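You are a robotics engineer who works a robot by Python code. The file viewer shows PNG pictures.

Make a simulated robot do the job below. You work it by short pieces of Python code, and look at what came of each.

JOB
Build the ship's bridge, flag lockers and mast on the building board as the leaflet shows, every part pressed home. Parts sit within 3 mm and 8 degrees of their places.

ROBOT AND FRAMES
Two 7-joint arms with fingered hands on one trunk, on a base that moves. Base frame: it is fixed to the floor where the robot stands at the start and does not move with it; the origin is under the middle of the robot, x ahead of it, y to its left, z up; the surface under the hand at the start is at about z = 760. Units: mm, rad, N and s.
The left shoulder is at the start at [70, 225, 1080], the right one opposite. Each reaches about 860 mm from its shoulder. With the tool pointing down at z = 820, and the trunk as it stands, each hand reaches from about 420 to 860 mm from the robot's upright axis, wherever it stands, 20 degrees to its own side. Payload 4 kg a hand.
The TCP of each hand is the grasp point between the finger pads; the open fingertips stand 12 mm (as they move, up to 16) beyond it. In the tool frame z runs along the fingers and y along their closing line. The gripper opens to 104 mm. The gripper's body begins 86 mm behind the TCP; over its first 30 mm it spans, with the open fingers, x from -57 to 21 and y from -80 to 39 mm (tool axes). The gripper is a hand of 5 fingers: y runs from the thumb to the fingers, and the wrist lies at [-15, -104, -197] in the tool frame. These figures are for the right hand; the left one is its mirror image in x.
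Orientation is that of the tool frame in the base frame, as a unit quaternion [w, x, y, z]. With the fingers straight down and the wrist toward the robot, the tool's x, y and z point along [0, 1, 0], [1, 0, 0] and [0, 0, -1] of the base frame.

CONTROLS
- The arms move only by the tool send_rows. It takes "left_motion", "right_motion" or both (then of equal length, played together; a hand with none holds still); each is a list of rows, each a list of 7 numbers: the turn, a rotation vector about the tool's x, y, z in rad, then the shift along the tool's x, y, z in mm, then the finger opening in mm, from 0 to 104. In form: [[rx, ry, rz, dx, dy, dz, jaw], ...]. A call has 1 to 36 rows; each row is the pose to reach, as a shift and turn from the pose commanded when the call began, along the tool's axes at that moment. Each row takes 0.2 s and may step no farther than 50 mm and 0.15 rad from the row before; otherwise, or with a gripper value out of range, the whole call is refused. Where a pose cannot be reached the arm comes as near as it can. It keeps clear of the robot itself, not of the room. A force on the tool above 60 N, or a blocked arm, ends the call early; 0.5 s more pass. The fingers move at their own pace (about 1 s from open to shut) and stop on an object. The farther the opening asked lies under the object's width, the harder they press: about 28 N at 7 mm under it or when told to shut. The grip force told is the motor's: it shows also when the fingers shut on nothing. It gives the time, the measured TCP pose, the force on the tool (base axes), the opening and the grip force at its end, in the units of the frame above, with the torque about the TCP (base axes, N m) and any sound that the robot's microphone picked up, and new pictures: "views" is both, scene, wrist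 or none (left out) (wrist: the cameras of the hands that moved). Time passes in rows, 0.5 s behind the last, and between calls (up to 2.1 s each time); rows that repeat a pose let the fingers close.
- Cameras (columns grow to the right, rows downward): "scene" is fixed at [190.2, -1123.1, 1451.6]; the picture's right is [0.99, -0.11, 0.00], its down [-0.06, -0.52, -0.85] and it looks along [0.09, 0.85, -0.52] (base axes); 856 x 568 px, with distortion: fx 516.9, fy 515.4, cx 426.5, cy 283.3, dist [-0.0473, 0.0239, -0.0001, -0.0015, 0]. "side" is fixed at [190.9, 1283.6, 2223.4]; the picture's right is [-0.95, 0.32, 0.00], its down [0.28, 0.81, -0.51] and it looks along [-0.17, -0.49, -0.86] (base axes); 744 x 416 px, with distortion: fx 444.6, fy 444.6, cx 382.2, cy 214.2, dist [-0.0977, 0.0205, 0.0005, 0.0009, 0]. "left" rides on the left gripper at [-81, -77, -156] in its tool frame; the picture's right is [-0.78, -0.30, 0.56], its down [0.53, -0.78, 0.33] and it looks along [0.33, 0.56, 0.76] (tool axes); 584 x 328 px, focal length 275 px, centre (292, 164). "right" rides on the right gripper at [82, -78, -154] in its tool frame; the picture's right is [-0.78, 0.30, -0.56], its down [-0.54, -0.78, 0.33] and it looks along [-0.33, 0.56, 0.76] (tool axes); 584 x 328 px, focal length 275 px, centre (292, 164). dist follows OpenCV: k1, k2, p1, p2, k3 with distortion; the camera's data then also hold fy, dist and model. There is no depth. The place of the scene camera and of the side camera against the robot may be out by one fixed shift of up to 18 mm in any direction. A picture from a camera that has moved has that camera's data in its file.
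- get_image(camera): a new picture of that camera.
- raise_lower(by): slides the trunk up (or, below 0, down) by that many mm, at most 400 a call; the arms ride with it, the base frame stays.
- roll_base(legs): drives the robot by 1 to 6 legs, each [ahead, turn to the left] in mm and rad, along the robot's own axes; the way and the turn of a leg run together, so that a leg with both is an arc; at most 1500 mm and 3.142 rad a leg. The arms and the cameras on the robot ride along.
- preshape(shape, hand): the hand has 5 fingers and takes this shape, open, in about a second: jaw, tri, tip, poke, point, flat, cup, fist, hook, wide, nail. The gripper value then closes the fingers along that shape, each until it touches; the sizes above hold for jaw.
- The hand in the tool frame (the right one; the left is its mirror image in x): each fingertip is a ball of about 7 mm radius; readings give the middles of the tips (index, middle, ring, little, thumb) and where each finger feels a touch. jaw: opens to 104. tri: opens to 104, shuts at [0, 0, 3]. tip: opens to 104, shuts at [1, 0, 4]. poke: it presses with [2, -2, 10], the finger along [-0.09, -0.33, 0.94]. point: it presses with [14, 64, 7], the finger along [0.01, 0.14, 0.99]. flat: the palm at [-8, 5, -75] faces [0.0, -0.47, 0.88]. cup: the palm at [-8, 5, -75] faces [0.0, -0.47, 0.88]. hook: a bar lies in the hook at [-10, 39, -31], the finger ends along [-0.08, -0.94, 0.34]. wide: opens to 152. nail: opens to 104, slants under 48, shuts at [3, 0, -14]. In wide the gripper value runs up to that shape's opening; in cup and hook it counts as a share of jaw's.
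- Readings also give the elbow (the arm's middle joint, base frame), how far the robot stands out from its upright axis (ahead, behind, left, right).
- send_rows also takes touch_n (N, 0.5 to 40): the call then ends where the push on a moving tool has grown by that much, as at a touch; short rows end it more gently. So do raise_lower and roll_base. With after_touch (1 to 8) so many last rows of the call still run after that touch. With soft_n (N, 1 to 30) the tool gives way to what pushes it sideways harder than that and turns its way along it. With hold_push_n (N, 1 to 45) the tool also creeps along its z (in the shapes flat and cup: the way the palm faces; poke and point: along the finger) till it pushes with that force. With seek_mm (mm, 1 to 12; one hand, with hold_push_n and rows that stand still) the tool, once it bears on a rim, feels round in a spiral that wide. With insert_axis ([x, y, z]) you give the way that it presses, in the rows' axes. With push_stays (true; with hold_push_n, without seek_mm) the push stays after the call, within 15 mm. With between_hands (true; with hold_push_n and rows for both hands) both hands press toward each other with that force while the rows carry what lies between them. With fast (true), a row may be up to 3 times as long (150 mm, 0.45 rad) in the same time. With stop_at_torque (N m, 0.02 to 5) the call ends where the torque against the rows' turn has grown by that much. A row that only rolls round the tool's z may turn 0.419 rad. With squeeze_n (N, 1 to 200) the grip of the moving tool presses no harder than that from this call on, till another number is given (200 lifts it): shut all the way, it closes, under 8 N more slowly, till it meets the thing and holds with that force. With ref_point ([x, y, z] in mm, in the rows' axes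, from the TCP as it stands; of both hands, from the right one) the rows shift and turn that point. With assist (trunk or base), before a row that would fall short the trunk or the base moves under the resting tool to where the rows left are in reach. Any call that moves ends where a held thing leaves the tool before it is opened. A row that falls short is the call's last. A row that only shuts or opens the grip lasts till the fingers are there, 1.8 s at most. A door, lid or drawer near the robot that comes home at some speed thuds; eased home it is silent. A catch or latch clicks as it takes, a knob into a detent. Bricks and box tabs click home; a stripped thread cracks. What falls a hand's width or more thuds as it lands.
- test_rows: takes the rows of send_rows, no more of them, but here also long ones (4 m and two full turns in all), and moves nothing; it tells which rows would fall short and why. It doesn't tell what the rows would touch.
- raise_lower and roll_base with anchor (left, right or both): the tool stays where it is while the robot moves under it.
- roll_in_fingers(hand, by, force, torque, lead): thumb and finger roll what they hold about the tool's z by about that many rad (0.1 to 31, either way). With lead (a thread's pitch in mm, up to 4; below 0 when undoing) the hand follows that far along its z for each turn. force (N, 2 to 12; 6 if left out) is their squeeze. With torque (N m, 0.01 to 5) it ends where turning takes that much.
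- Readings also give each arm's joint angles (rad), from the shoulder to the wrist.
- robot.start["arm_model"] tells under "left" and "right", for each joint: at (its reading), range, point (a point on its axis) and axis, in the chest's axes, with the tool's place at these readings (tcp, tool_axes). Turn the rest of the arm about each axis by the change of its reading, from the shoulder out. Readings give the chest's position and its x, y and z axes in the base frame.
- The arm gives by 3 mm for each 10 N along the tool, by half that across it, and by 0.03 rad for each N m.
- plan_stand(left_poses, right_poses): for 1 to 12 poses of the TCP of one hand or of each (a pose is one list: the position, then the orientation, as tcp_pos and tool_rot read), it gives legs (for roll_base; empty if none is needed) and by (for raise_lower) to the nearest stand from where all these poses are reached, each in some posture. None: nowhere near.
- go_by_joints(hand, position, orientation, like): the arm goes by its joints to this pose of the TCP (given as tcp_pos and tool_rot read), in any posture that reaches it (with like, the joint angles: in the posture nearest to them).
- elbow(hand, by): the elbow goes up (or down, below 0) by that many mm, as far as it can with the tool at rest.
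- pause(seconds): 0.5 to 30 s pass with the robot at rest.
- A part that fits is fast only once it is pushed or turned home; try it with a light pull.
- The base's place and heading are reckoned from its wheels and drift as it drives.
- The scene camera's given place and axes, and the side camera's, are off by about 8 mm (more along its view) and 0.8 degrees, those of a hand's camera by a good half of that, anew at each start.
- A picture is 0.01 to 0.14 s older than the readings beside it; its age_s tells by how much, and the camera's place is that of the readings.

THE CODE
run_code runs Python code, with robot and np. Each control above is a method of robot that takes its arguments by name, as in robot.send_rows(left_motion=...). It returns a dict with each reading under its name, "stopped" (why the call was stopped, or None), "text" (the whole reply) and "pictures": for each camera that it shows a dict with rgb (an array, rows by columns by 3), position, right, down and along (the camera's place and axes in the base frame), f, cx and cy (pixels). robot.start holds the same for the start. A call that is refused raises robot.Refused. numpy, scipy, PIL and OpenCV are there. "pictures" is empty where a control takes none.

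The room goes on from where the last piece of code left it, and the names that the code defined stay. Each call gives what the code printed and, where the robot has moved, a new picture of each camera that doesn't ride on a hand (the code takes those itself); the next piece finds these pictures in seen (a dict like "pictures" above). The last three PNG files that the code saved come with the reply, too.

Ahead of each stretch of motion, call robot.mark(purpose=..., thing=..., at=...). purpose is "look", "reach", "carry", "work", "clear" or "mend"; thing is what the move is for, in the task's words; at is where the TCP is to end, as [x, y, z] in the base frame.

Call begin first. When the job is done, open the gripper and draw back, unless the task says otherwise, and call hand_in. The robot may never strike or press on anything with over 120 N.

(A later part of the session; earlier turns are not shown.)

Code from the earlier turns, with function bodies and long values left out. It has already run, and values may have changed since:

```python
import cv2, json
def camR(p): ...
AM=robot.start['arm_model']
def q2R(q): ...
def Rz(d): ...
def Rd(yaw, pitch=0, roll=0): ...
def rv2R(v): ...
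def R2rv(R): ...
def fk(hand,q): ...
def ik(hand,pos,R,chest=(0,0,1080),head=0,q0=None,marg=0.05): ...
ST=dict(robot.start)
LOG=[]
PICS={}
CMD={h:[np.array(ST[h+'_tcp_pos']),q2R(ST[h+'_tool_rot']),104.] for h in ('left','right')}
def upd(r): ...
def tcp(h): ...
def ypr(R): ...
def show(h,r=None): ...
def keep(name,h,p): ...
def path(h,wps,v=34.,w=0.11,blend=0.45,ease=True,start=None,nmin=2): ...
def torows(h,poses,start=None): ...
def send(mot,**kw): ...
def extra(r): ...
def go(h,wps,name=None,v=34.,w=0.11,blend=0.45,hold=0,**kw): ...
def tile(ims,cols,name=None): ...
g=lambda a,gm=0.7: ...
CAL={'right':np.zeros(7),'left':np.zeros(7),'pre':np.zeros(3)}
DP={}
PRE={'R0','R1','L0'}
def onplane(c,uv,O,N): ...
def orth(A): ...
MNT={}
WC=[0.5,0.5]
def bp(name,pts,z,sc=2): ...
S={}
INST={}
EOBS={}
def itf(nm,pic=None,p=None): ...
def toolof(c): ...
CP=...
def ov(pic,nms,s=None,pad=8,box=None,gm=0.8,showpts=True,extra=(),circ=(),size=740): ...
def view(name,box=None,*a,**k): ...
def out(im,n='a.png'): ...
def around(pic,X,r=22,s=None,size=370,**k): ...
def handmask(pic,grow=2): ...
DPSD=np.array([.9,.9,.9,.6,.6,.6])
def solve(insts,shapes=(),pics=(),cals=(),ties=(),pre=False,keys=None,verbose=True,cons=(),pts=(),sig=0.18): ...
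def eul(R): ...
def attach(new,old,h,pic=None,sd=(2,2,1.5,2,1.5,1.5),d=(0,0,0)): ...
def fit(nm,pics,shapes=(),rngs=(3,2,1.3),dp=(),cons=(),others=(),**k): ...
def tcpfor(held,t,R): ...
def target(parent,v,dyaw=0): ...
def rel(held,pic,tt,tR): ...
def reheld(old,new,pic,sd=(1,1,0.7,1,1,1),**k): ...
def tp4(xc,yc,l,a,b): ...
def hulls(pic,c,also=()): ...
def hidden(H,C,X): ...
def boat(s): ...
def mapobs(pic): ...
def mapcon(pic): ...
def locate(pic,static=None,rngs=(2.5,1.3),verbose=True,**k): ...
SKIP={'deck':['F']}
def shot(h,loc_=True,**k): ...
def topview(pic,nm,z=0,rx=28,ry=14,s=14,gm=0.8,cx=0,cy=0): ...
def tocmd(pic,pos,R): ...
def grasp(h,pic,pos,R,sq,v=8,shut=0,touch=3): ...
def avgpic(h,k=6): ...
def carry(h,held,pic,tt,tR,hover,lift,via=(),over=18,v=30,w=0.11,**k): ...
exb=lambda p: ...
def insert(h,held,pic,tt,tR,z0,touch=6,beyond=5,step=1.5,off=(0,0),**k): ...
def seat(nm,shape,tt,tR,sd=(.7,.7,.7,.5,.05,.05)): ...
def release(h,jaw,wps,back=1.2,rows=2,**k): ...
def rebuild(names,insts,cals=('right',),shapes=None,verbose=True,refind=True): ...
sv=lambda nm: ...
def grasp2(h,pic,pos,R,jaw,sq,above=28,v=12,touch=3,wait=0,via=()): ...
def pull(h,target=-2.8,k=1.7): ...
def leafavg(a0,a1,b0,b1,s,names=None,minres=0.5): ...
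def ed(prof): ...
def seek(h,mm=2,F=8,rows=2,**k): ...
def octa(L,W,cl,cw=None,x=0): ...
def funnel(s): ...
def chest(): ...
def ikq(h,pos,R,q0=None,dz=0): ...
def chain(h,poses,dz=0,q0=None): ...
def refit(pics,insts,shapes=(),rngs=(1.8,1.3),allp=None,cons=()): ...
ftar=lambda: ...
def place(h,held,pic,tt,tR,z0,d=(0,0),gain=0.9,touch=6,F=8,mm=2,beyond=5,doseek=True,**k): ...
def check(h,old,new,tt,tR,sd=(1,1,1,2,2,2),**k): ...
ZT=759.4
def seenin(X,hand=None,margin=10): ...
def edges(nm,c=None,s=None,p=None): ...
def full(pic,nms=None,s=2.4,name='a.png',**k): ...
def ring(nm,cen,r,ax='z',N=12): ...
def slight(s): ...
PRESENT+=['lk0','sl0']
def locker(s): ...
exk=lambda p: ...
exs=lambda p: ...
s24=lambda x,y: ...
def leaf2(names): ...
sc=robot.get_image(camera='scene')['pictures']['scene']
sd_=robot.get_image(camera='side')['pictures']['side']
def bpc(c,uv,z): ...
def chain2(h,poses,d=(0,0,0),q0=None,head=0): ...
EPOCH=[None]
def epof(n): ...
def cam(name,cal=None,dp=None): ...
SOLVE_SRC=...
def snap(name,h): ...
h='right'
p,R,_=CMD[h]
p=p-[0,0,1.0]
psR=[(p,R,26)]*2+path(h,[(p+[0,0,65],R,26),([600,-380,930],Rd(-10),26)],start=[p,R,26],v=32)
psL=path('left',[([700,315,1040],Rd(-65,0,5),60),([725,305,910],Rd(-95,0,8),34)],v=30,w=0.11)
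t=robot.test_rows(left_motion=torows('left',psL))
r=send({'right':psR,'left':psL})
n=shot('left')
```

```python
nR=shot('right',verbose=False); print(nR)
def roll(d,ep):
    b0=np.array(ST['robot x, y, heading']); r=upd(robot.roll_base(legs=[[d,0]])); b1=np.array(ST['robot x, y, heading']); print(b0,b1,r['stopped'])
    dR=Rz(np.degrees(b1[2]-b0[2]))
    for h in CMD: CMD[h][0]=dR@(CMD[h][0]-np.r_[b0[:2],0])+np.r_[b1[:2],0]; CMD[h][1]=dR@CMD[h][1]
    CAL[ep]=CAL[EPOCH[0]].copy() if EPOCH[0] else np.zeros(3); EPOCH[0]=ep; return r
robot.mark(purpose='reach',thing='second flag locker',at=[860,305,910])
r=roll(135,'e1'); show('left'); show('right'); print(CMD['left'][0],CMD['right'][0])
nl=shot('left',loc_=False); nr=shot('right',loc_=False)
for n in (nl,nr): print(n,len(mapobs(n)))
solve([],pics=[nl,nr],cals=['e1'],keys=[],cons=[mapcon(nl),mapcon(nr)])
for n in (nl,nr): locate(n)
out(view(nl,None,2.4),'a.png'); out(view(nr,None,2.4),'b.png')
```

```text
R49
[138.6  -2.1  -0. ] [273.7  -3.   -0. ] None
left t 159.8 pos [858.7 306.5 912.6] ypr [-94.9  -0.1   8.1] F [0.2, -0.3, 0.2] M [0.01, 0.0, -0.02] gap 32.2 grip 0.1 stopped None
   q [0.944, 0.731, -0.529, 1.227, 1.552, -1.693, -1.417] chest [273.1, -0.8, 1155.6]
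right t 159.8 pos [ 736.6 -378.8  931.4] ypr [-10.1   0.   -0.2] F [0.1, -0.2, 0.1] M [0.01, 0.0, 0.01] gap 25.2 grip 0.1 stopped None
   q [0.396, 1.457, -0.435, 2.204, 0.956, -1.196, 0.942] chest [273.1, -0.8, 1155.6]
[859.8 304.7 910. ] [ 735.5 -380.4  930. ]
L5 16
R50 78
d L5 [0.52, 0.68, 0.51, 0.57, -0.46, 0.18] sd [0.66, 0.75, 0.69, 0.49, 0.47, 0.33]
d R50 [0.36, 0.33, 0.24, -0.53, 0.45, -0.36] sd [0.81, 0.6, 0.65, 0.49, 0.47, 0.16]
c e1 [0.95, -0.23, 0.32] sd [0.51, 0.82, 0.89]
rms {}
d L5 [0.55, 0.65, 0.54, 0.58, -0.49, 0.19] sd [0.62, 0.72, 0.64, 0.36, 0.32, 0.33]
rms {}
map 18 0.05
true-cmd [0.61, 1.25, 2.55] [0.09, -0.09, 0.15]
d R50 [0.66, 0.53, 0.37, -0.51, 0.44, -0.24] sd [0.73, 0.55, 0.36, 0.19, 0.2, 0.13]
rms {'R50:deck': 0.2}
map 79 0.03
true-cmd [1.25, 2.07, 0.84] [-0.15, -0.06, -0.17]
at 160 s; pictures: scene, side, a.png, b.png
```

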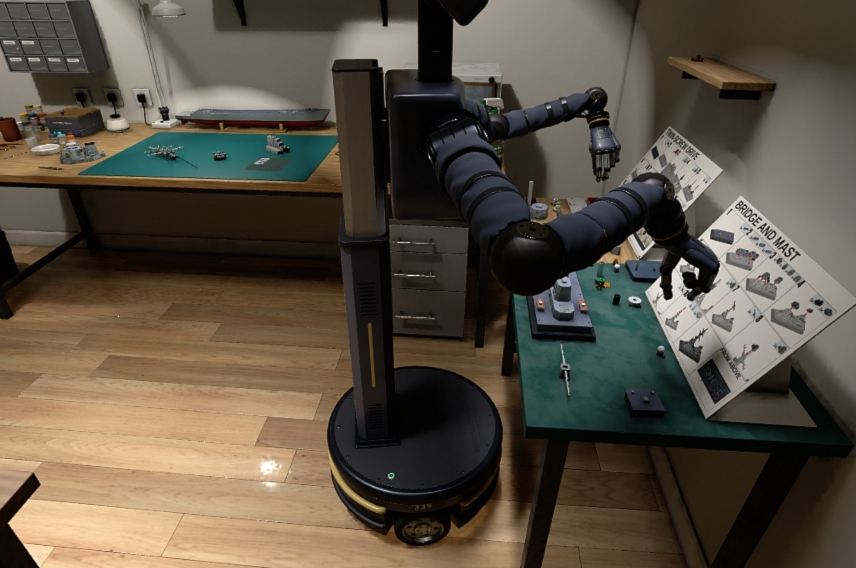

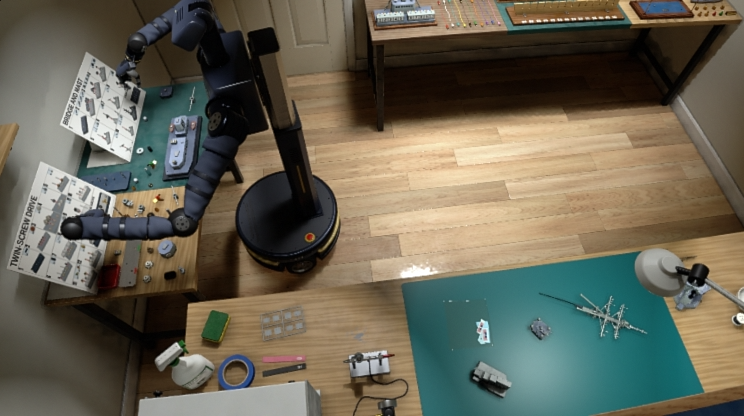

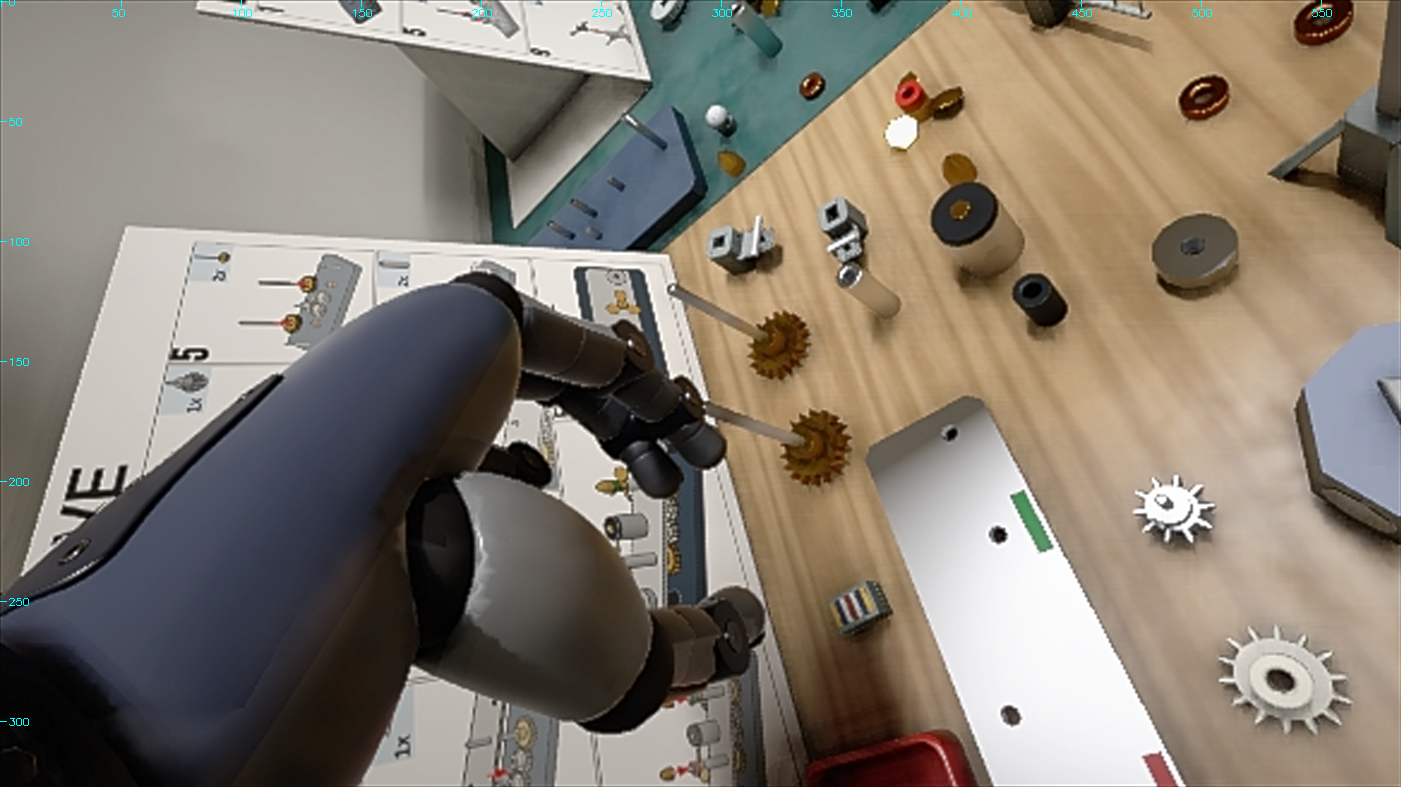

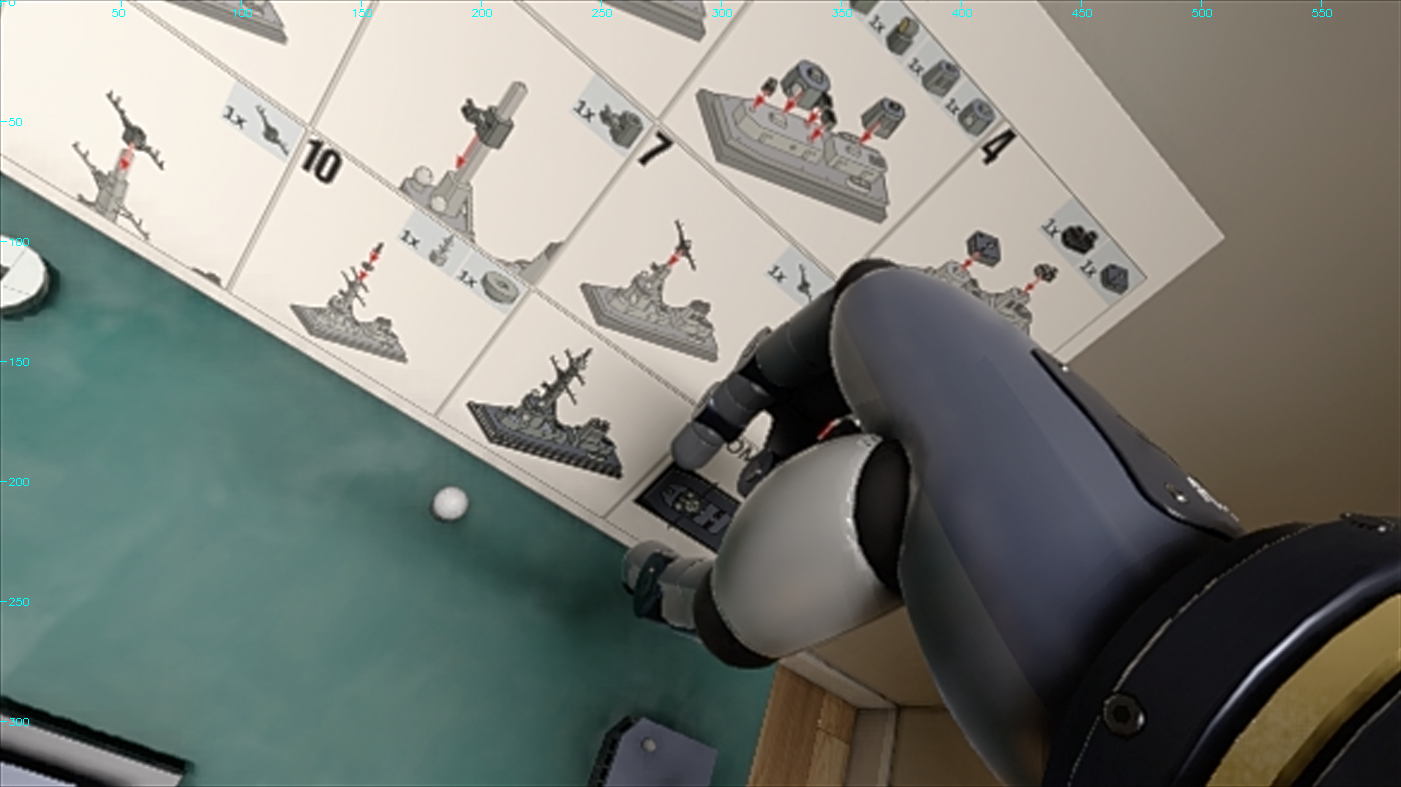

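```python
INST['lk1']['sd']=np.array([5,5,.3,5,.01,.01]); INST['lk1']['p0'][2]=ZT+S['lH']
fit('lk1',['L3','L4','L5'])
tile([ov(p,['lk1'],pad=14,size=440) for p in ['L3','L4','L5']]+[topview('L5','lk1',0,20,16,11)]+[topview(p,'lkS',0,20,16,11) for p in seenin(INST['lkS']['p'][:3])[:12] if int(p[1:].strip('b'))>40][:2],3,'a.png')
print('tray',bp('L5',[(808/2.4*2,785/2.4*2),(840/2.4*2,762/2.4*2),(945/2.4*2,733/2.4*2)],782))
print(seenin([915,352,780]))
tile([around(p,[915,352,778],45,size=500) for p in ['L3','L5']],2,'b.png')
```

```text
i lk1 [895.2, 305.19, 773.13, 83.82, 0.0, 0.0] sd [0.11, 0.05, 0.16, 0.29, 0.01, 0.01]
rms {'L3:lk1': 0.21, 'L4:lk1': 0.26, 'L5:lk1': 0.18}
tray [[948.2 357.3 782. ]
 [929.2 355.8 782. ]
 [881.9 364.6 782. ]]
['L5', 'L2', 'R43', 'R42', 'L3', 'L0', 'R37', 'R36']
at 160 s; pictures: a.png, b.png
```

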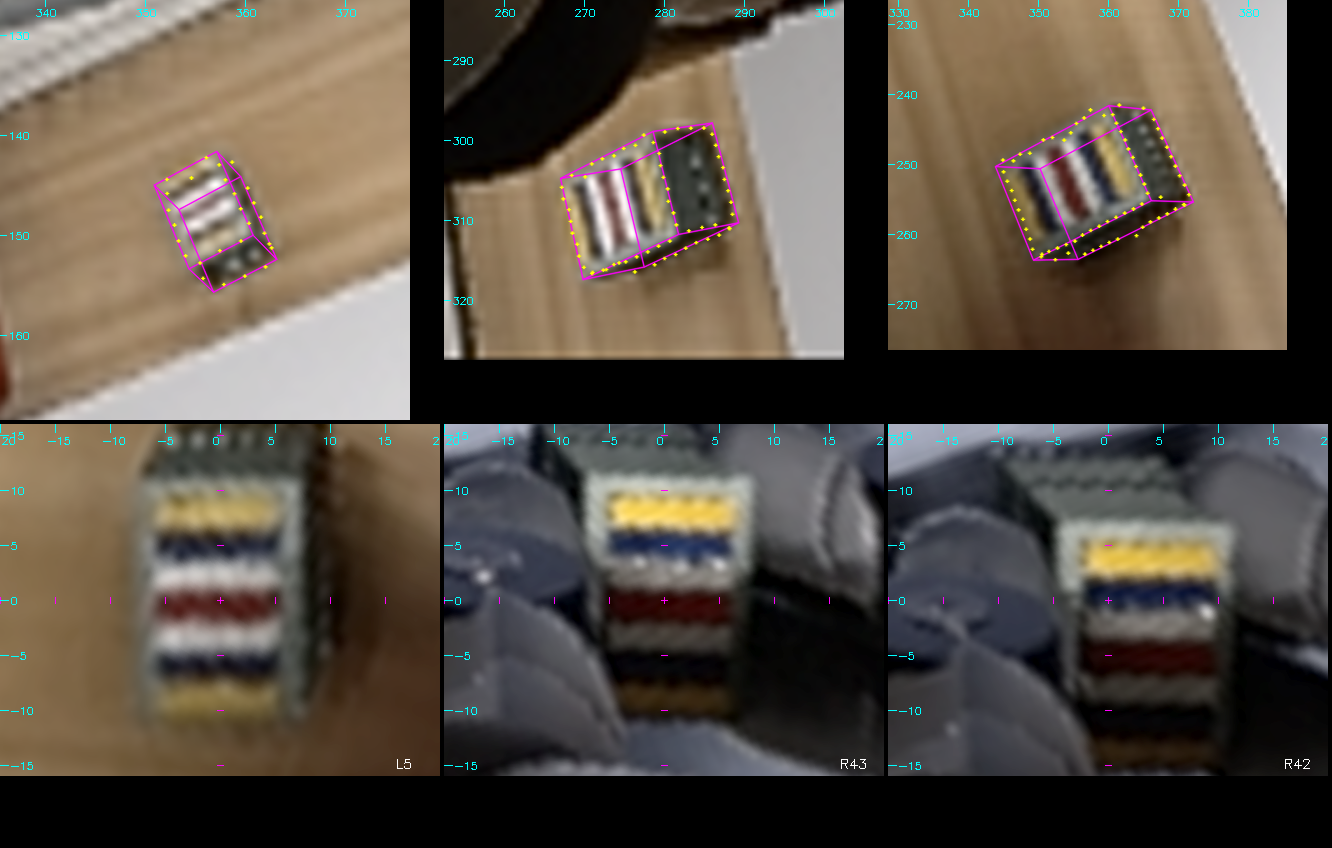

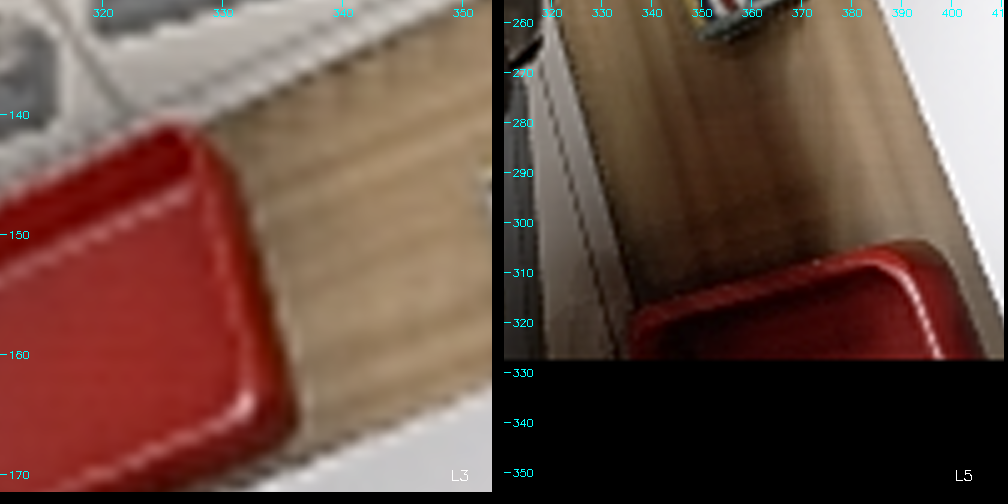

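```python
t,R=itf('lk1'); gR=Rd(eul(R)[0]-180,0,5); gp=np.r_[t[:2],ZT+13.8]-gR@np.array([0.6,0,0])
cp,cR=tocmd('L5',gp+[0,0,32],gR)
ps=path('left',[(cp+[-4,0,40],cR,30),(cp,cR,30)],v=26)
print(robot.test_rows(left_motion=torows('left',ps+[(cp-[0,0,34],cR,30)]))['text'][:300])
robot.mark(purpose='reach',thing='second flag locker',at=gp.round().tolist())
r=send({'left':ps}); show('left'); print(ST['left_elbow'],ST['left_fingertips'])
n=shot('left'); fit('lk1',['L4','L5',n],dp=[n],cons=[mapcon(n)]); print(n)
tile([view(n,None,1.6),ov(n,['lk1'],pad=30,size=520)],2,'a.png')
```

```text
every row is in reach
left fingertips at the last pose, as now bent (base frame): [[882.0, 283.0, 766.0], [900.0, 281.0, 768.0], [914.0, 311.0, 828.0], [925.0, 311.0, 835.0], [896.0, 331.0, 768.0]]
left t 161.4 pos [893.9 306.4 803.6] ypr [-96.2   0.1   5.2] F [-0.2, -1.1, -0.4] M [0.01, 0.03, 0.01] gap 28.9 grip 0.0 stopped None
   q [0.986, 0.548, -0.609, 0.763, 1.447, -1.6, -1.73] chest [274.0, -0.7, 1155.6]
[592.7, 388.1, 1011.8] [[-8.1, 22.0, 4.4], [8.7, 21.8, 4.2], [24.6, -7.8, -54.7], [36.0, -7.2, -60.8], [0.4, -23.5, 3.1]]
d L6 [-0.02, 0.48, 0.8, 1.37, -0.16, 0.02] sd [0.65, 0.71, 0.67, 0.29, 0.21, 0.22]
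rms {}
map 41 0.06
true-cmd [2.32, 2.29, 0.83] [0.13, 0.01, 0.32]
i lk1 [895.1, 305.29, 773.31, 84.22, 0.0, -0.0] sd [0.11, 0.06, 0.17, 0.18, 0.01, 0.01]
d L6 [-0.01, 0.1, 0.67, 1.38, -0.05, 0.16] sd [0.59, 0.68, 0.37, 0.14, 0.1, 0.21]
rms {'L4:lk1': 0.23, 'L5:lk1': 0.2, 'L6:lk1': 0.1}
L6
at 161 s; pictures: scene, side, a.png
```

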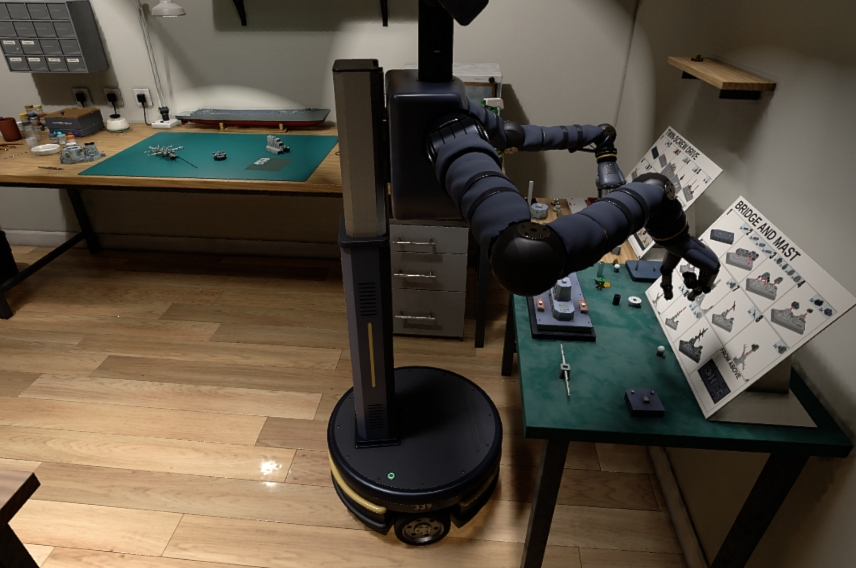

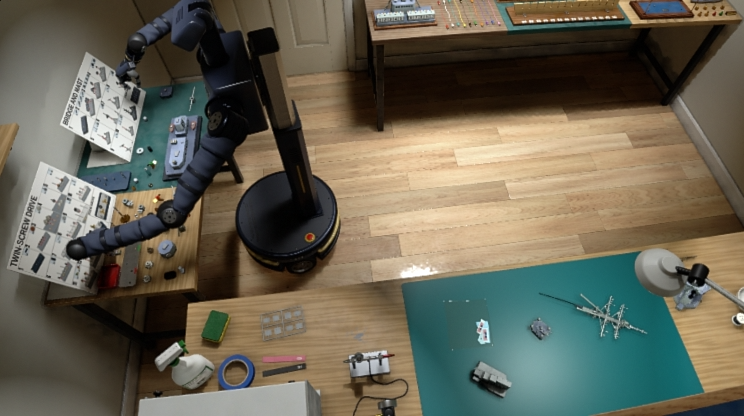

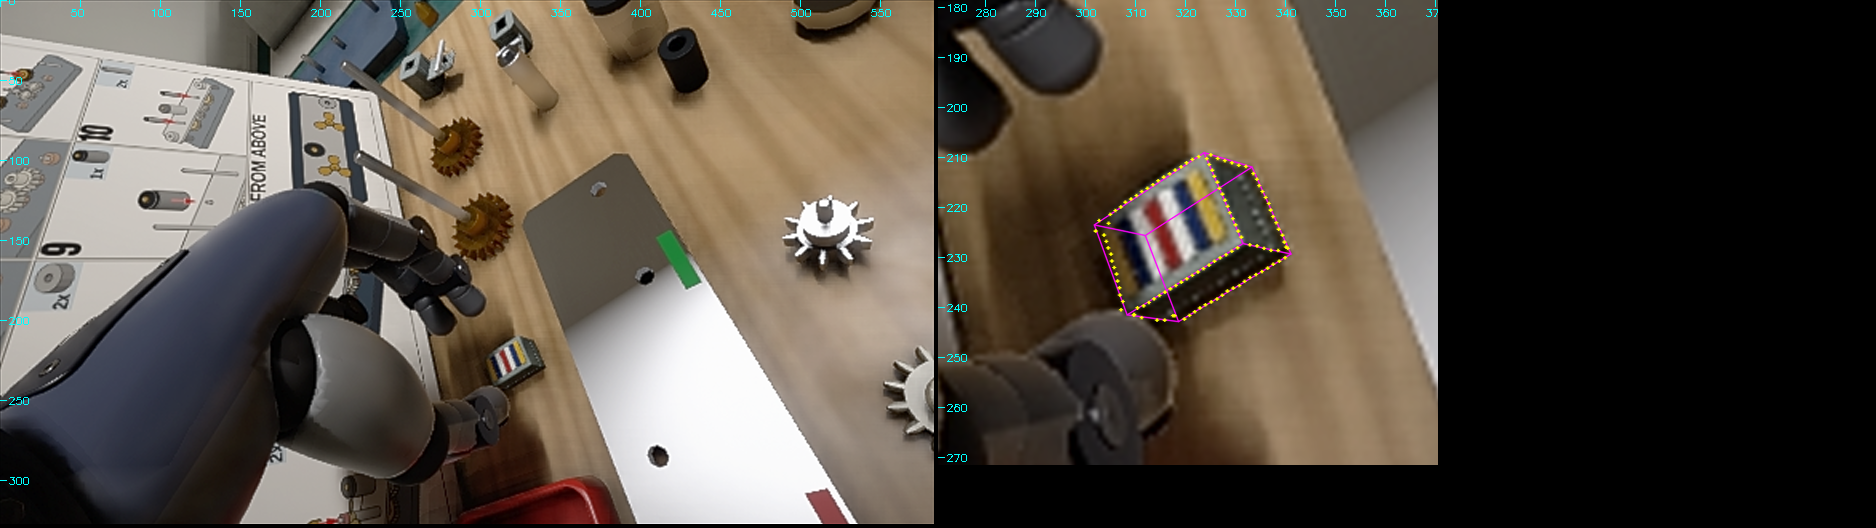

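```python
t,R=itf('lk1'); gR=Rd(eul(R)[0]-180,0,3); gp=np.r_[t[:2],ZT+14.0]+gR@np.array([-0.3,0.6,0])
cp,cR=tocmd('L6',gp,gR); print(robot.test_rows(left_motion=torows('left',[(cp-[0,0,2],cR,30)]))['text'][:100])
r=grasp2('left','L6',gp,gR,28,12,above=16,wait=1)
n=shot('left'); attach('kL','lk1','left',n); PRESENT.append('kL'); PICS[n]['present'].append('kL'); fit('kL',[n]); print(n,itf('kL',cam(n))[0],eul(itf('kL',cam(n))[1]))
out(ov(n,['kL'],pad=40,size=800),'a.png')
```

```text
every row is in reach
left fingertips at the last pose, as now bent (base frame): [[882.0, 284.0, 76
left t 164.5 pos [891.5 304.  773.7] ypr [-96.1   0.1   2.9] F [0.4, 0.0, 0.3] M [0.0, 0.02, -0.02] gap 10.1 grip 12.3 stopped None
   q [1.002, 0.492, -0.627, 0.625, 1.422, -1.585, -1.796] chest [273.9, -0.6, 1155.6]
  >> left joints allow a turn about the tool's z of: [0.175, -4.189]
tips [[-8.8, 10.5, 4.0], [8.9, 12.3, 3.5], [24.9, -7.1, -59.1], [35.9, -8.2, -65.1], [0.1, -13.4, 2.9]] touch [[-8.6, 6.7, 4.1], [8.6, 8.1, 3.1], None, None, [0.2, -7.6, 3.2]]
d L7 [-0.25, 1.02, 0.27, 1.14, -0.18, 0.63] sd [0.66, 0.71, 0.68, 0.28, 0.21, 0.21]
rms {}
map 39 0.06
true-cmd [1.52, 1.55, 1.68] [-0.15, 0.12, 0.2]
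i kL [0.76, 0.95, -1.17, -183.59, -1.92, 2.24] sd [0.47, 0.53, 1.15, 0.57, 0.42, 0.42]
rms {'L7:kL': 0.15}
L7 [894.9 303.  773.1] [80.5 -2.  -0.7]
at 165 s; pictures: scene, side, a.png
```

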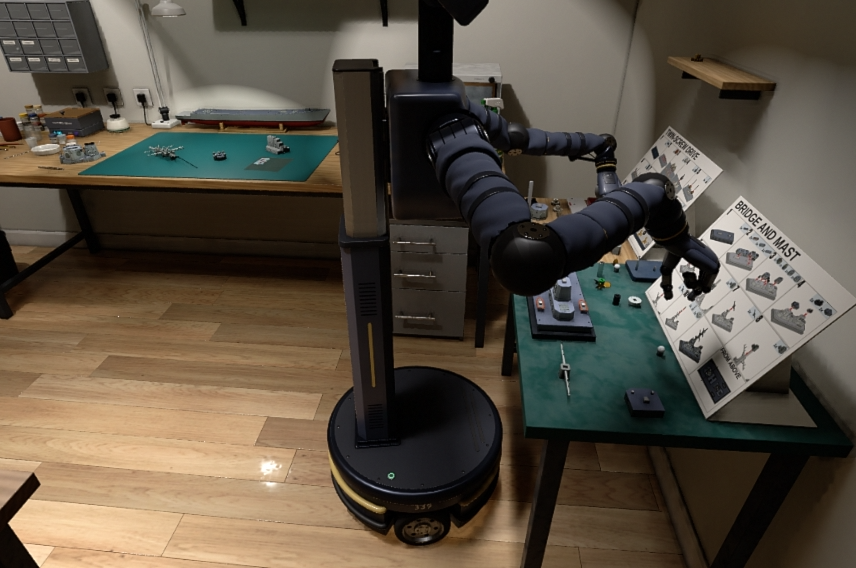

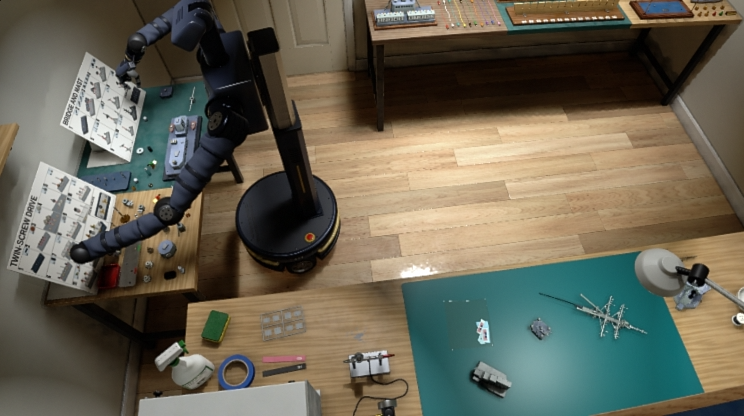

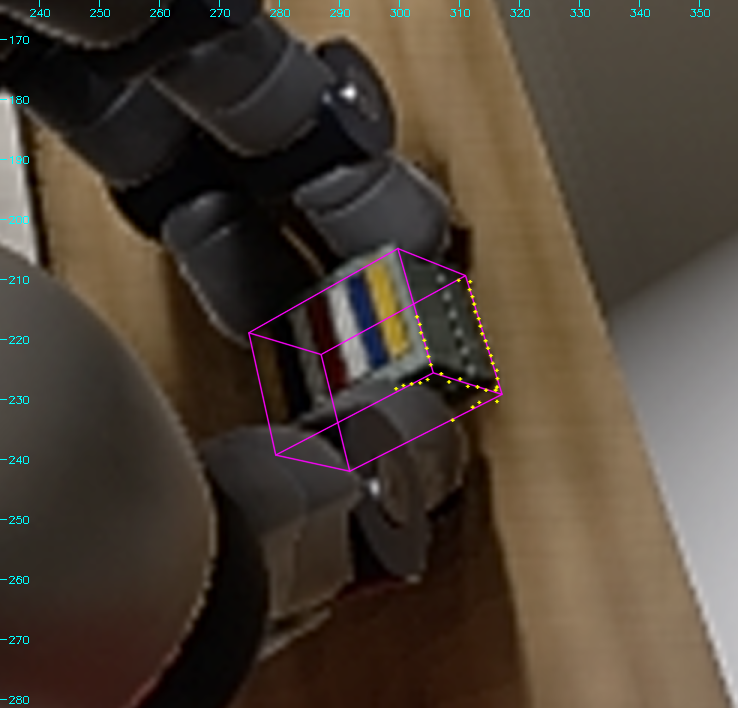

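```python
def inpoly(*polys):
    Ps=[np.array(P,np.float32) for P in polys]
    return lambda pts:np.array([any(cv2.pointPolygonTest(P,(float(u),float(v)),False)>=0 for P in Ps) for u,v in pts])
def outside(*polys):
    f=inpoly(*polys); return lambda pts:~f(pts)
# where the locker shows in the left picture
visL=outside([(284,208),(299,200),(314,205),(320,230),(309,232),(304,229),(289,235),(287,230),(292,222)])
INST['kL']['p'][3]=INST['kL']['p0'][3]=-184
fit('kL',['L7'],usemask=False,excl=visL); print(itf('kL',cam('L7'))[0],eul(itf('kL',cam('L7'))[1]))
c=cam('L7'); tp_,tR_=toolof(c)
out(ov('L7',['kL'],pad=30,size=900,circ=[(tp_+tR_@np.array(t),7) for t in PICS['L7']['tips']]),'a.png')
c=cam('R42'); tp_,tR_=toolof(c); print(PICS['R42']['tips'])
out(ov('R42',['kH2'],pad=30,size=900,circ=[(tp_+tR_@np.array(t),7) for t in PICS['R42']['tips']]),'b.png')
```

```text
i kL [1.78, 0.97, -1.15, -182.5, -1.58, 2.74] sd [0.3, 0.29, 0.65, 0.36, 0.36, 0.35]
rms {'L7:kL': 0.1}
[894.8 302.  773.1] [81.5 -1.6 -0.2]
[[9.2, 12.4, 4.5], [-8.2, 13.4, 2.8], [-25.4, -4.9, -65.4], [-36.8, -4.6, -71.2], [0.3, -12.7, 2.8]]
at 165 s; pictures: a.png, b.png
```

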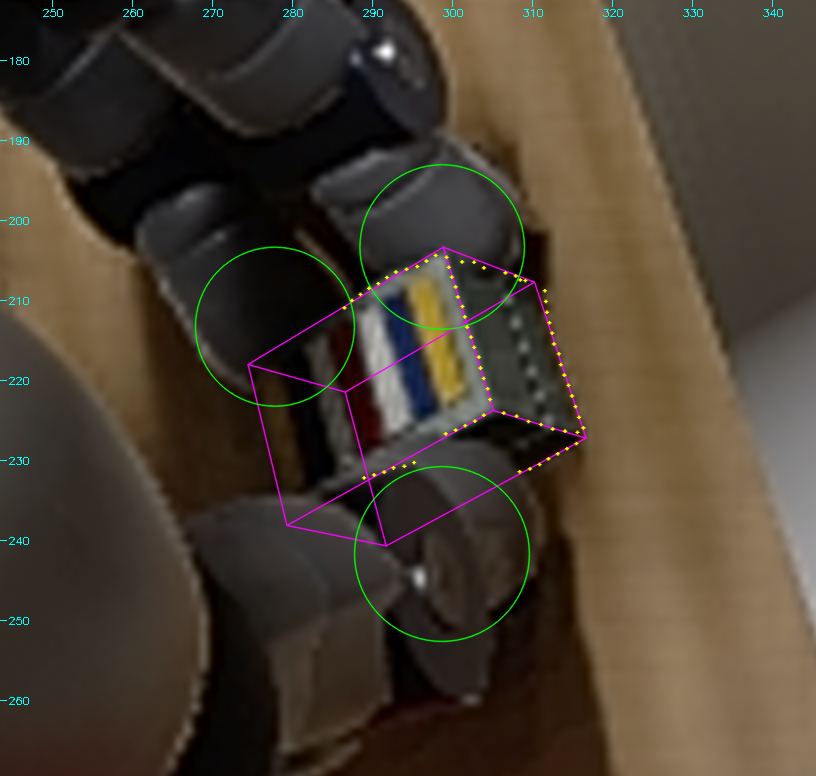

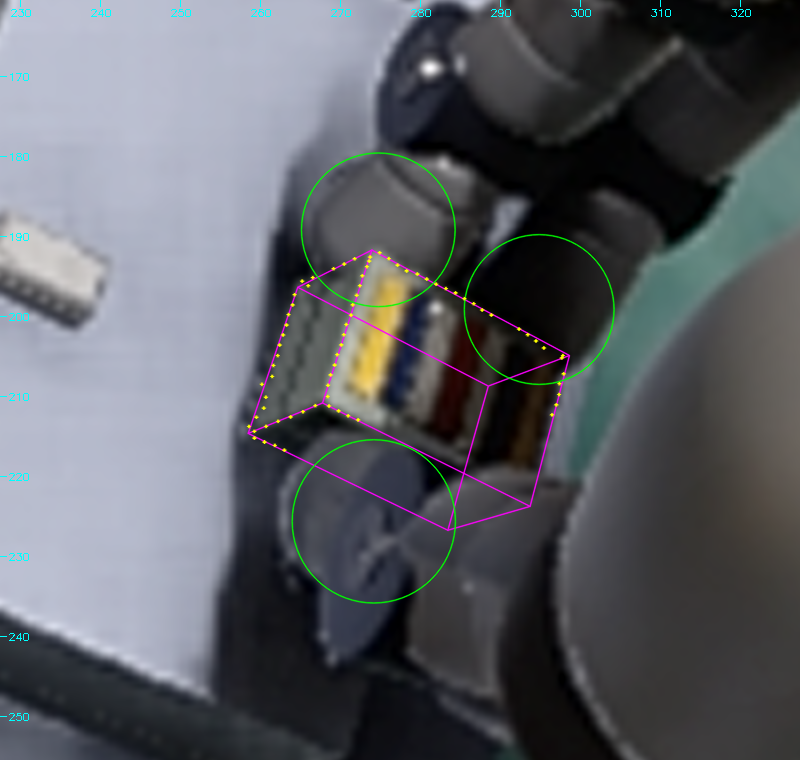

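```python
LP=['L0','L2','L3','L4','L5','L6','L7']
for n in LP: print(n,len(mapobs(n)),epof(n))
print(CP['left'][0],np.round(np.sqrt(np.diag(np.linalg.inv(CP['left'][1].T@CP['left'][1]))),1))
INST['kL']['sd'][:3]=5
def contab(held,pic,z):   # held part still stands on the table in that picture
    def cn(s,ps,cams):
        t,R=itf(held,cams[pic],ps[held]); return np.r_[(t[2]-z)/0.3,eul(R)[1:]/1.0]
    return cn
LC=[lambda s,ps,cams:(ps['kL'][0]+0.1)/0.4, lambda s,ps,cams:(ps['kL'][2]+0.3)/1.5,contab('kL','L7',ZT+S['lH'])]
solve(['kL','lk1'],pics=LP+['R50'],cals=['left','e1'],keys=[k for k in EOBS if k[0] in LP+['R50']],cons=[mapcon(n) for n in LP+['R50']]+LC,verbose=2)
c=cam('L7'); tp_,tR_=toolof(c); print(tp_)
out(ov('L7',['kL'],pad=30,size=900,circ=[(tp_+tR_@np.array(t),7) for t in PICS['L7']['tips']]),'a.png')
```

```text
L0 70 pre
L2 110 None
L3 144 None
L4 65 None
L5 18 e1
L6 40 e1
L7 40 e1
[0. 0. 0. 0. 0. 0. 0.] [8.  8.  8.  5.  5.  5.  0.3]
i kL [0.97, 1.26, -0.7, -182.35, -1.29, 2.66] sd [0.27, 0.41, 0.38, 0.35, 0.34, 0.32]
i lk1 [895.73, 304.98, 772.71, 84.21, 0.0, -0.0] sd [0.16, 0.08, 0.18, 0.17, 0.01, 0.01]
d L0 [-0.34, -0.38, -0.6, 0.21, -0.39, -0.43] sd [0.63, 0.67, 0.6, 0.33, 0.43, 0.38]
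d L2 [-0.88, -0.05, -0.45, 0.63, -0.52, 0.12] sd [0.72, 0.69, 0.59, 0.37, 0.42, 0.38]
d L3 [-0.13, 0.0, 0.11, 0.22, 0.04, -0.07] sd [0.7, 0.69, 0.59, 0.41, 0.44, 0.39]
d L4 [0.86, -0.21, 0.49, 0.12, -0.71, -0.62] sd [0.67, 0.58, 0.49, 0.39, 0.31, 0.3]
d L5 [0.59, -0.11, 0.29, -0.13, -0.56, 0.37] sd [0.66, 0.74, 0.57, 0.37, 0.34, 0.36]
d L6 [-0.36, -0.03, 0.17, 0.52, -0.02, 0.07] sd [0.67, 0.71, 0.58, 0.36, 0.33, 0.31]
d L7 [-0.61, 0.99, -0.11, 0.25, -0.27, 0.5] sd [0.71, 0.73, 0.72, 0.38, 0.36, 0.31]
d R50 [0.46, 0.77, 1.03, -0.58, 0.85, -0.21] sd [0.76, 0.56, 0.53, 0.45, 0.39, 0.13]
c left [-0.85, -5.48, -3.32, 0.89, -2.68, 8.03, 0.07] sd [0.67, 0.62, 0.46, 0.39, 0.37, 0.38, 0.24]
c e1 [1.39, 0.14, -0.72] sd [0.41, 0.66, 0.67]
rms {'L0:deck': 0.02, 'L0:lk1': 0.19, 'L2:lk1': 0.18, 'L3:lk1': 0.19, 'L4:deck': 0.02, 'L4:fdh': 0.08, 'R50:deck': 0.2, 'L4:lk1': 0.17, 'L5:lk1': 0.19, 'L6:lk1': 0.11, 'L7:kL': 0.11}
[893.8 303.1 774.1]
at 165 s; pictures: a.png
```

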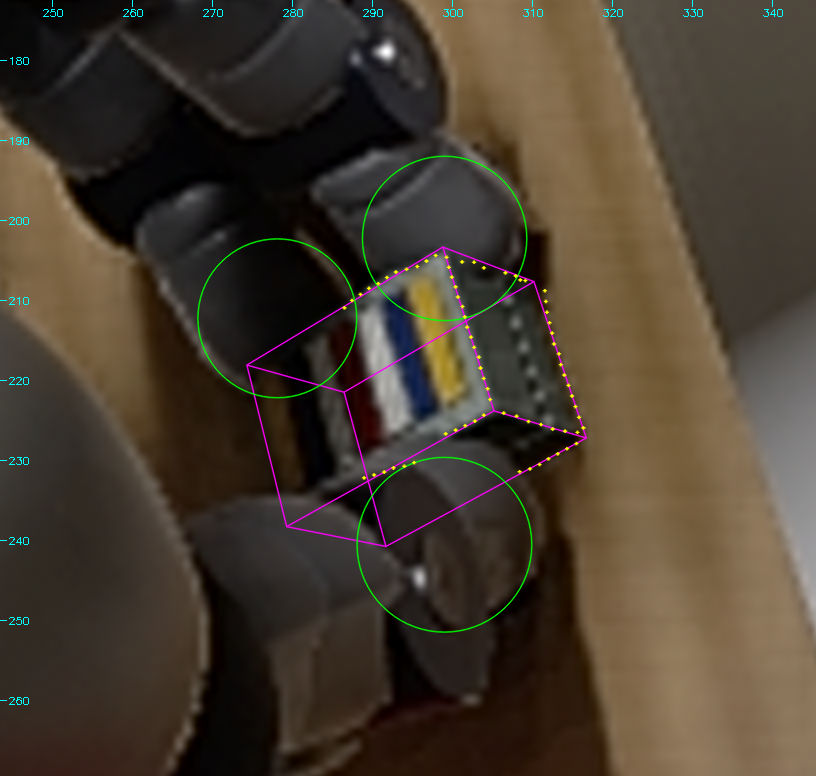

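```python
tt,tR=target('fdh',[S['kLx'],S['kLy'],S['lH']])
robot.mark(purpose='carry',thing='second flag locker',at=tt.round().tolist())
p=CMD['left'][0]
r=go('left',[(p+[0,0,45],None),(p+[-25,0,125],None)],v=30)
r=roll(-135,'e2'); show('left')
nl=shot('left',loc_=False); nr=shot('right',loc_=False)
for n in (nl,nr): print(n,len(mapobs(n)))
solve([],pics=[nl,nr],cals=['e2'],keys=[],cons=[mapcon(nl),mapcon(nr)])
for n in (nl,nr): locate(n)
reheld('kL','kL2',nl,usemask=False,excl=visL)
tile([view(nl,None,1.6),ov(nl,['kL2'],pad=30,size=520)],2,'a.png')
```

```text
left t 166.2 pos [866.  305.9 901.9] ypr [-95.6  -0.    2.5] F [0.1, 1.1, 0.9] M [0.0, -0.01, -0.01] gap 9.8 grip 12.0 stopped None
   q [1.016, 0.661, -0.576, 1.063, 1.525, -1.759, -1.447] chest [274.0, -0.5, 1155.6]
  >> left joints allow a turn about the tool's z of: [1.571, -2.793]
[273.7  -3.   -0. ] [141.   -1.7   0. ] None
left t 168.1 pos [731.9 306.9 900. ] ypr [-95.5  -0.1   2.4] F [1.0, -0.5, -0.3] M [0.02, -0.02, -0.04] gap 9.8 grip 11.8 stopped None
   q [1.016, 0.66, -0.576, 1.061, 1.525, -1.759, -1.449] chest [141.4, -1.5, 1153.8]
L8 63
R51 64
d L8 [-0.11, 1.08, 0.01, 0.13, -0.21, 0.34] sd [0.65, 0.63, 0.65, 0.5, 0.48, 0.37]
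d R51 [0.36, 0.58, -0.11, -0.12, 0.2, -0.7] sd [0.82, 0.73, 0.71, 0.5, 0.48, 0.28]
c e2 [0.18, -0.36, -1.65] sd [0.61, 1.01, 1.13]
rms {}
d L8 [-0.13, 1.63, -0.38, 0.1, -0.04, 0.03] sd [0.57, 0.49, 0.33, 0.3, 0.21, 0.28]
rms {'L8:deck': 0.0, 'L8:fdh': 0.09}
map 63 0.03
true-cmd [-0.77, -0.26, 2.4] [0.13, -0.06, -0.19]
d R51 [2.07, 0.9, -0.09, 0.41, 0.42, -0.27] sd [0.53, 0.56, 0.35, 0.16, 0.17, 0.19]
rms {'R51:deck': 0.06, 'R51:adh': 0.1}
map 60 0.02
true-cmd [-0.08, 0.31, 0.17] [-0.21, -0.12, -0.16]
i kL2 [1.18, 1.64, -1.5, -182.43, -0.83, 0.71] sd [0.23, 0.22, 0.48, 0.33, 0.37, 0.32]
rms {'L8:kL2': 0.15}
at 168 s; pictures: scene, side, a.png
```

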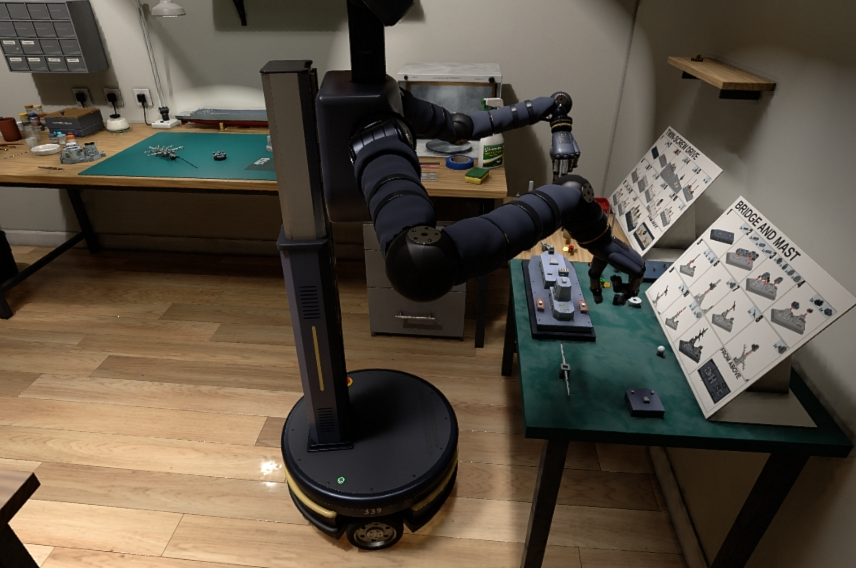

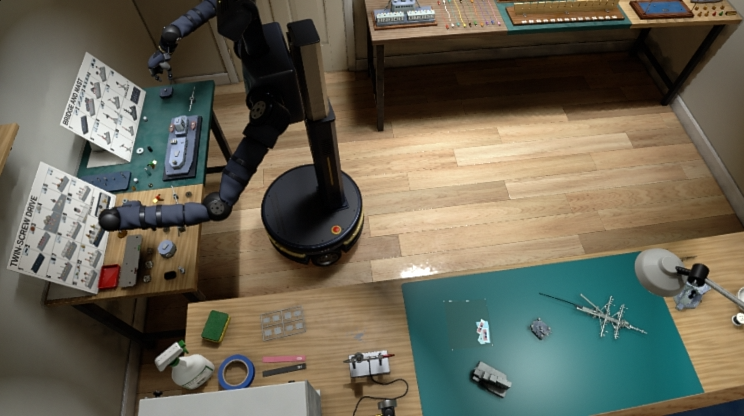

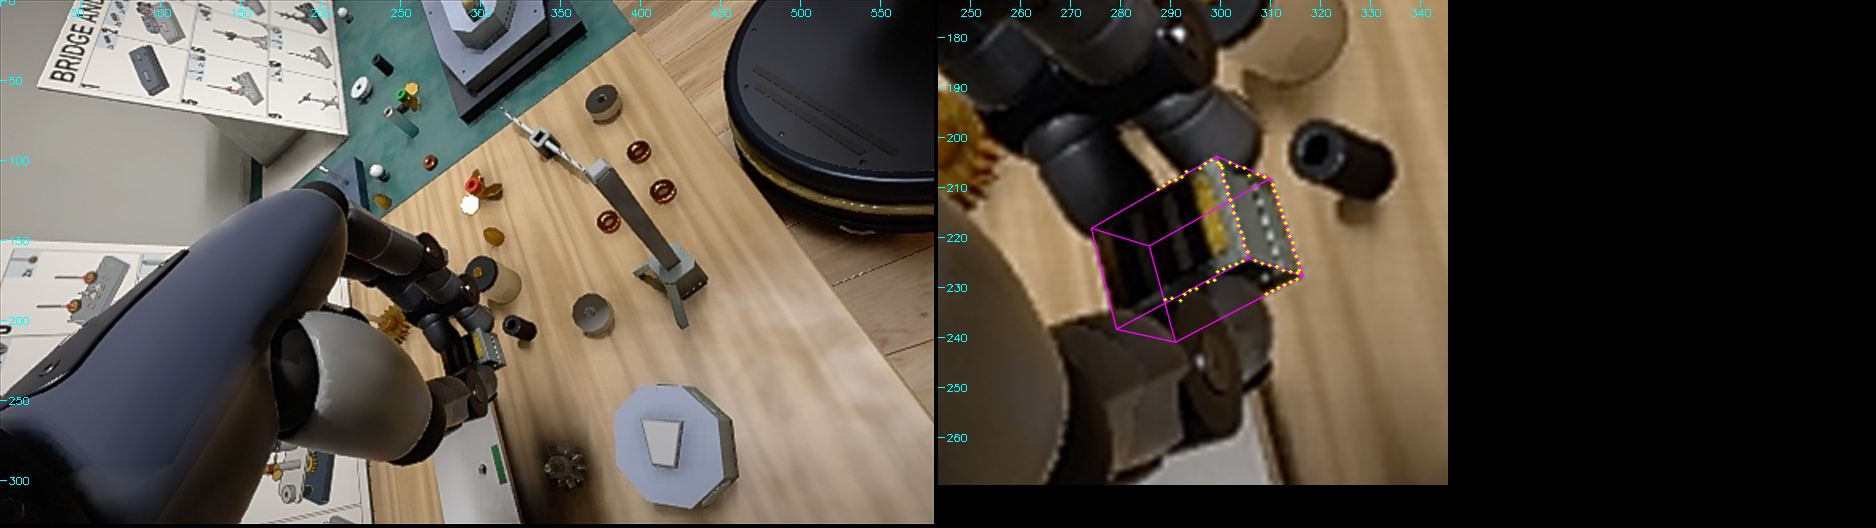

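```python
hp,hR=tcpfor('kL2',tt+[0,0,9.5],tR); print(hp,ypr(hR))
r=go('left',[([672,110,897],None),(hp+[2,8,32],hR),(hp,hR)],v=34); print(ST['left_elbow'])
n=shot('left'); reheld('kL2','kL3',n,usemask=False,excl=visL); d,e=rel('kL3',n,tt,tR); print(n)
full(n,['deck','fdh','lkS','adh','fun','kL3']); out(ov(n,['kL3','fdh','lkS'],box=(240,170,380,290),size=900),'b.png')
```

```text
[590.5 -97.4 842.3] [-98.8   0.8   0.6]
left t 171.6 pos [587.8 -97.9 844.8] ypr [-98.6   1.    0.8] F [-0.3, -0.8, 0.2] M [0.0, 0.0, 0.02] gap 9.3 grip 12.4 stopped None
   q [0.806, 0.127, -0.92, 1.592, 1.148, -1.429, -0.646] chest [139.8, -1.8, 1155.2]
  >> left joints allow a turn about the tool's z of: [2.443, -1.92]
[454.9, 252.2, 935.0]
d L9 [1.26, -1.38, -0.59, 1.54, 0.72, 0.48] sd [0.46, 0.25, 0.27, 0.1, 0.08, 0.11]
rms {'L9:deck': 0.08, 'L9:fdh': 0.16, 'L9:adh': 0.09}
map 30 0.05
true-cmd [-0.89, -0.83, 2.82] [0.02, 0.09, 0.14]
i kL3 [0.67, 2.63, -2.04, -181.88, -1.8, 2.81] sd [0.24, 0.24, 0.5, 0.5, 0.44, 0.58]
rms {'L9:kL3': 0.18}
part - target (target axes): [-0.43, -0.25, 11.79] yaw,pitch,roll [0.58, -0.88, 1.97]
L9
at 172 s; pictures: scene, side, a.png, b.png
```

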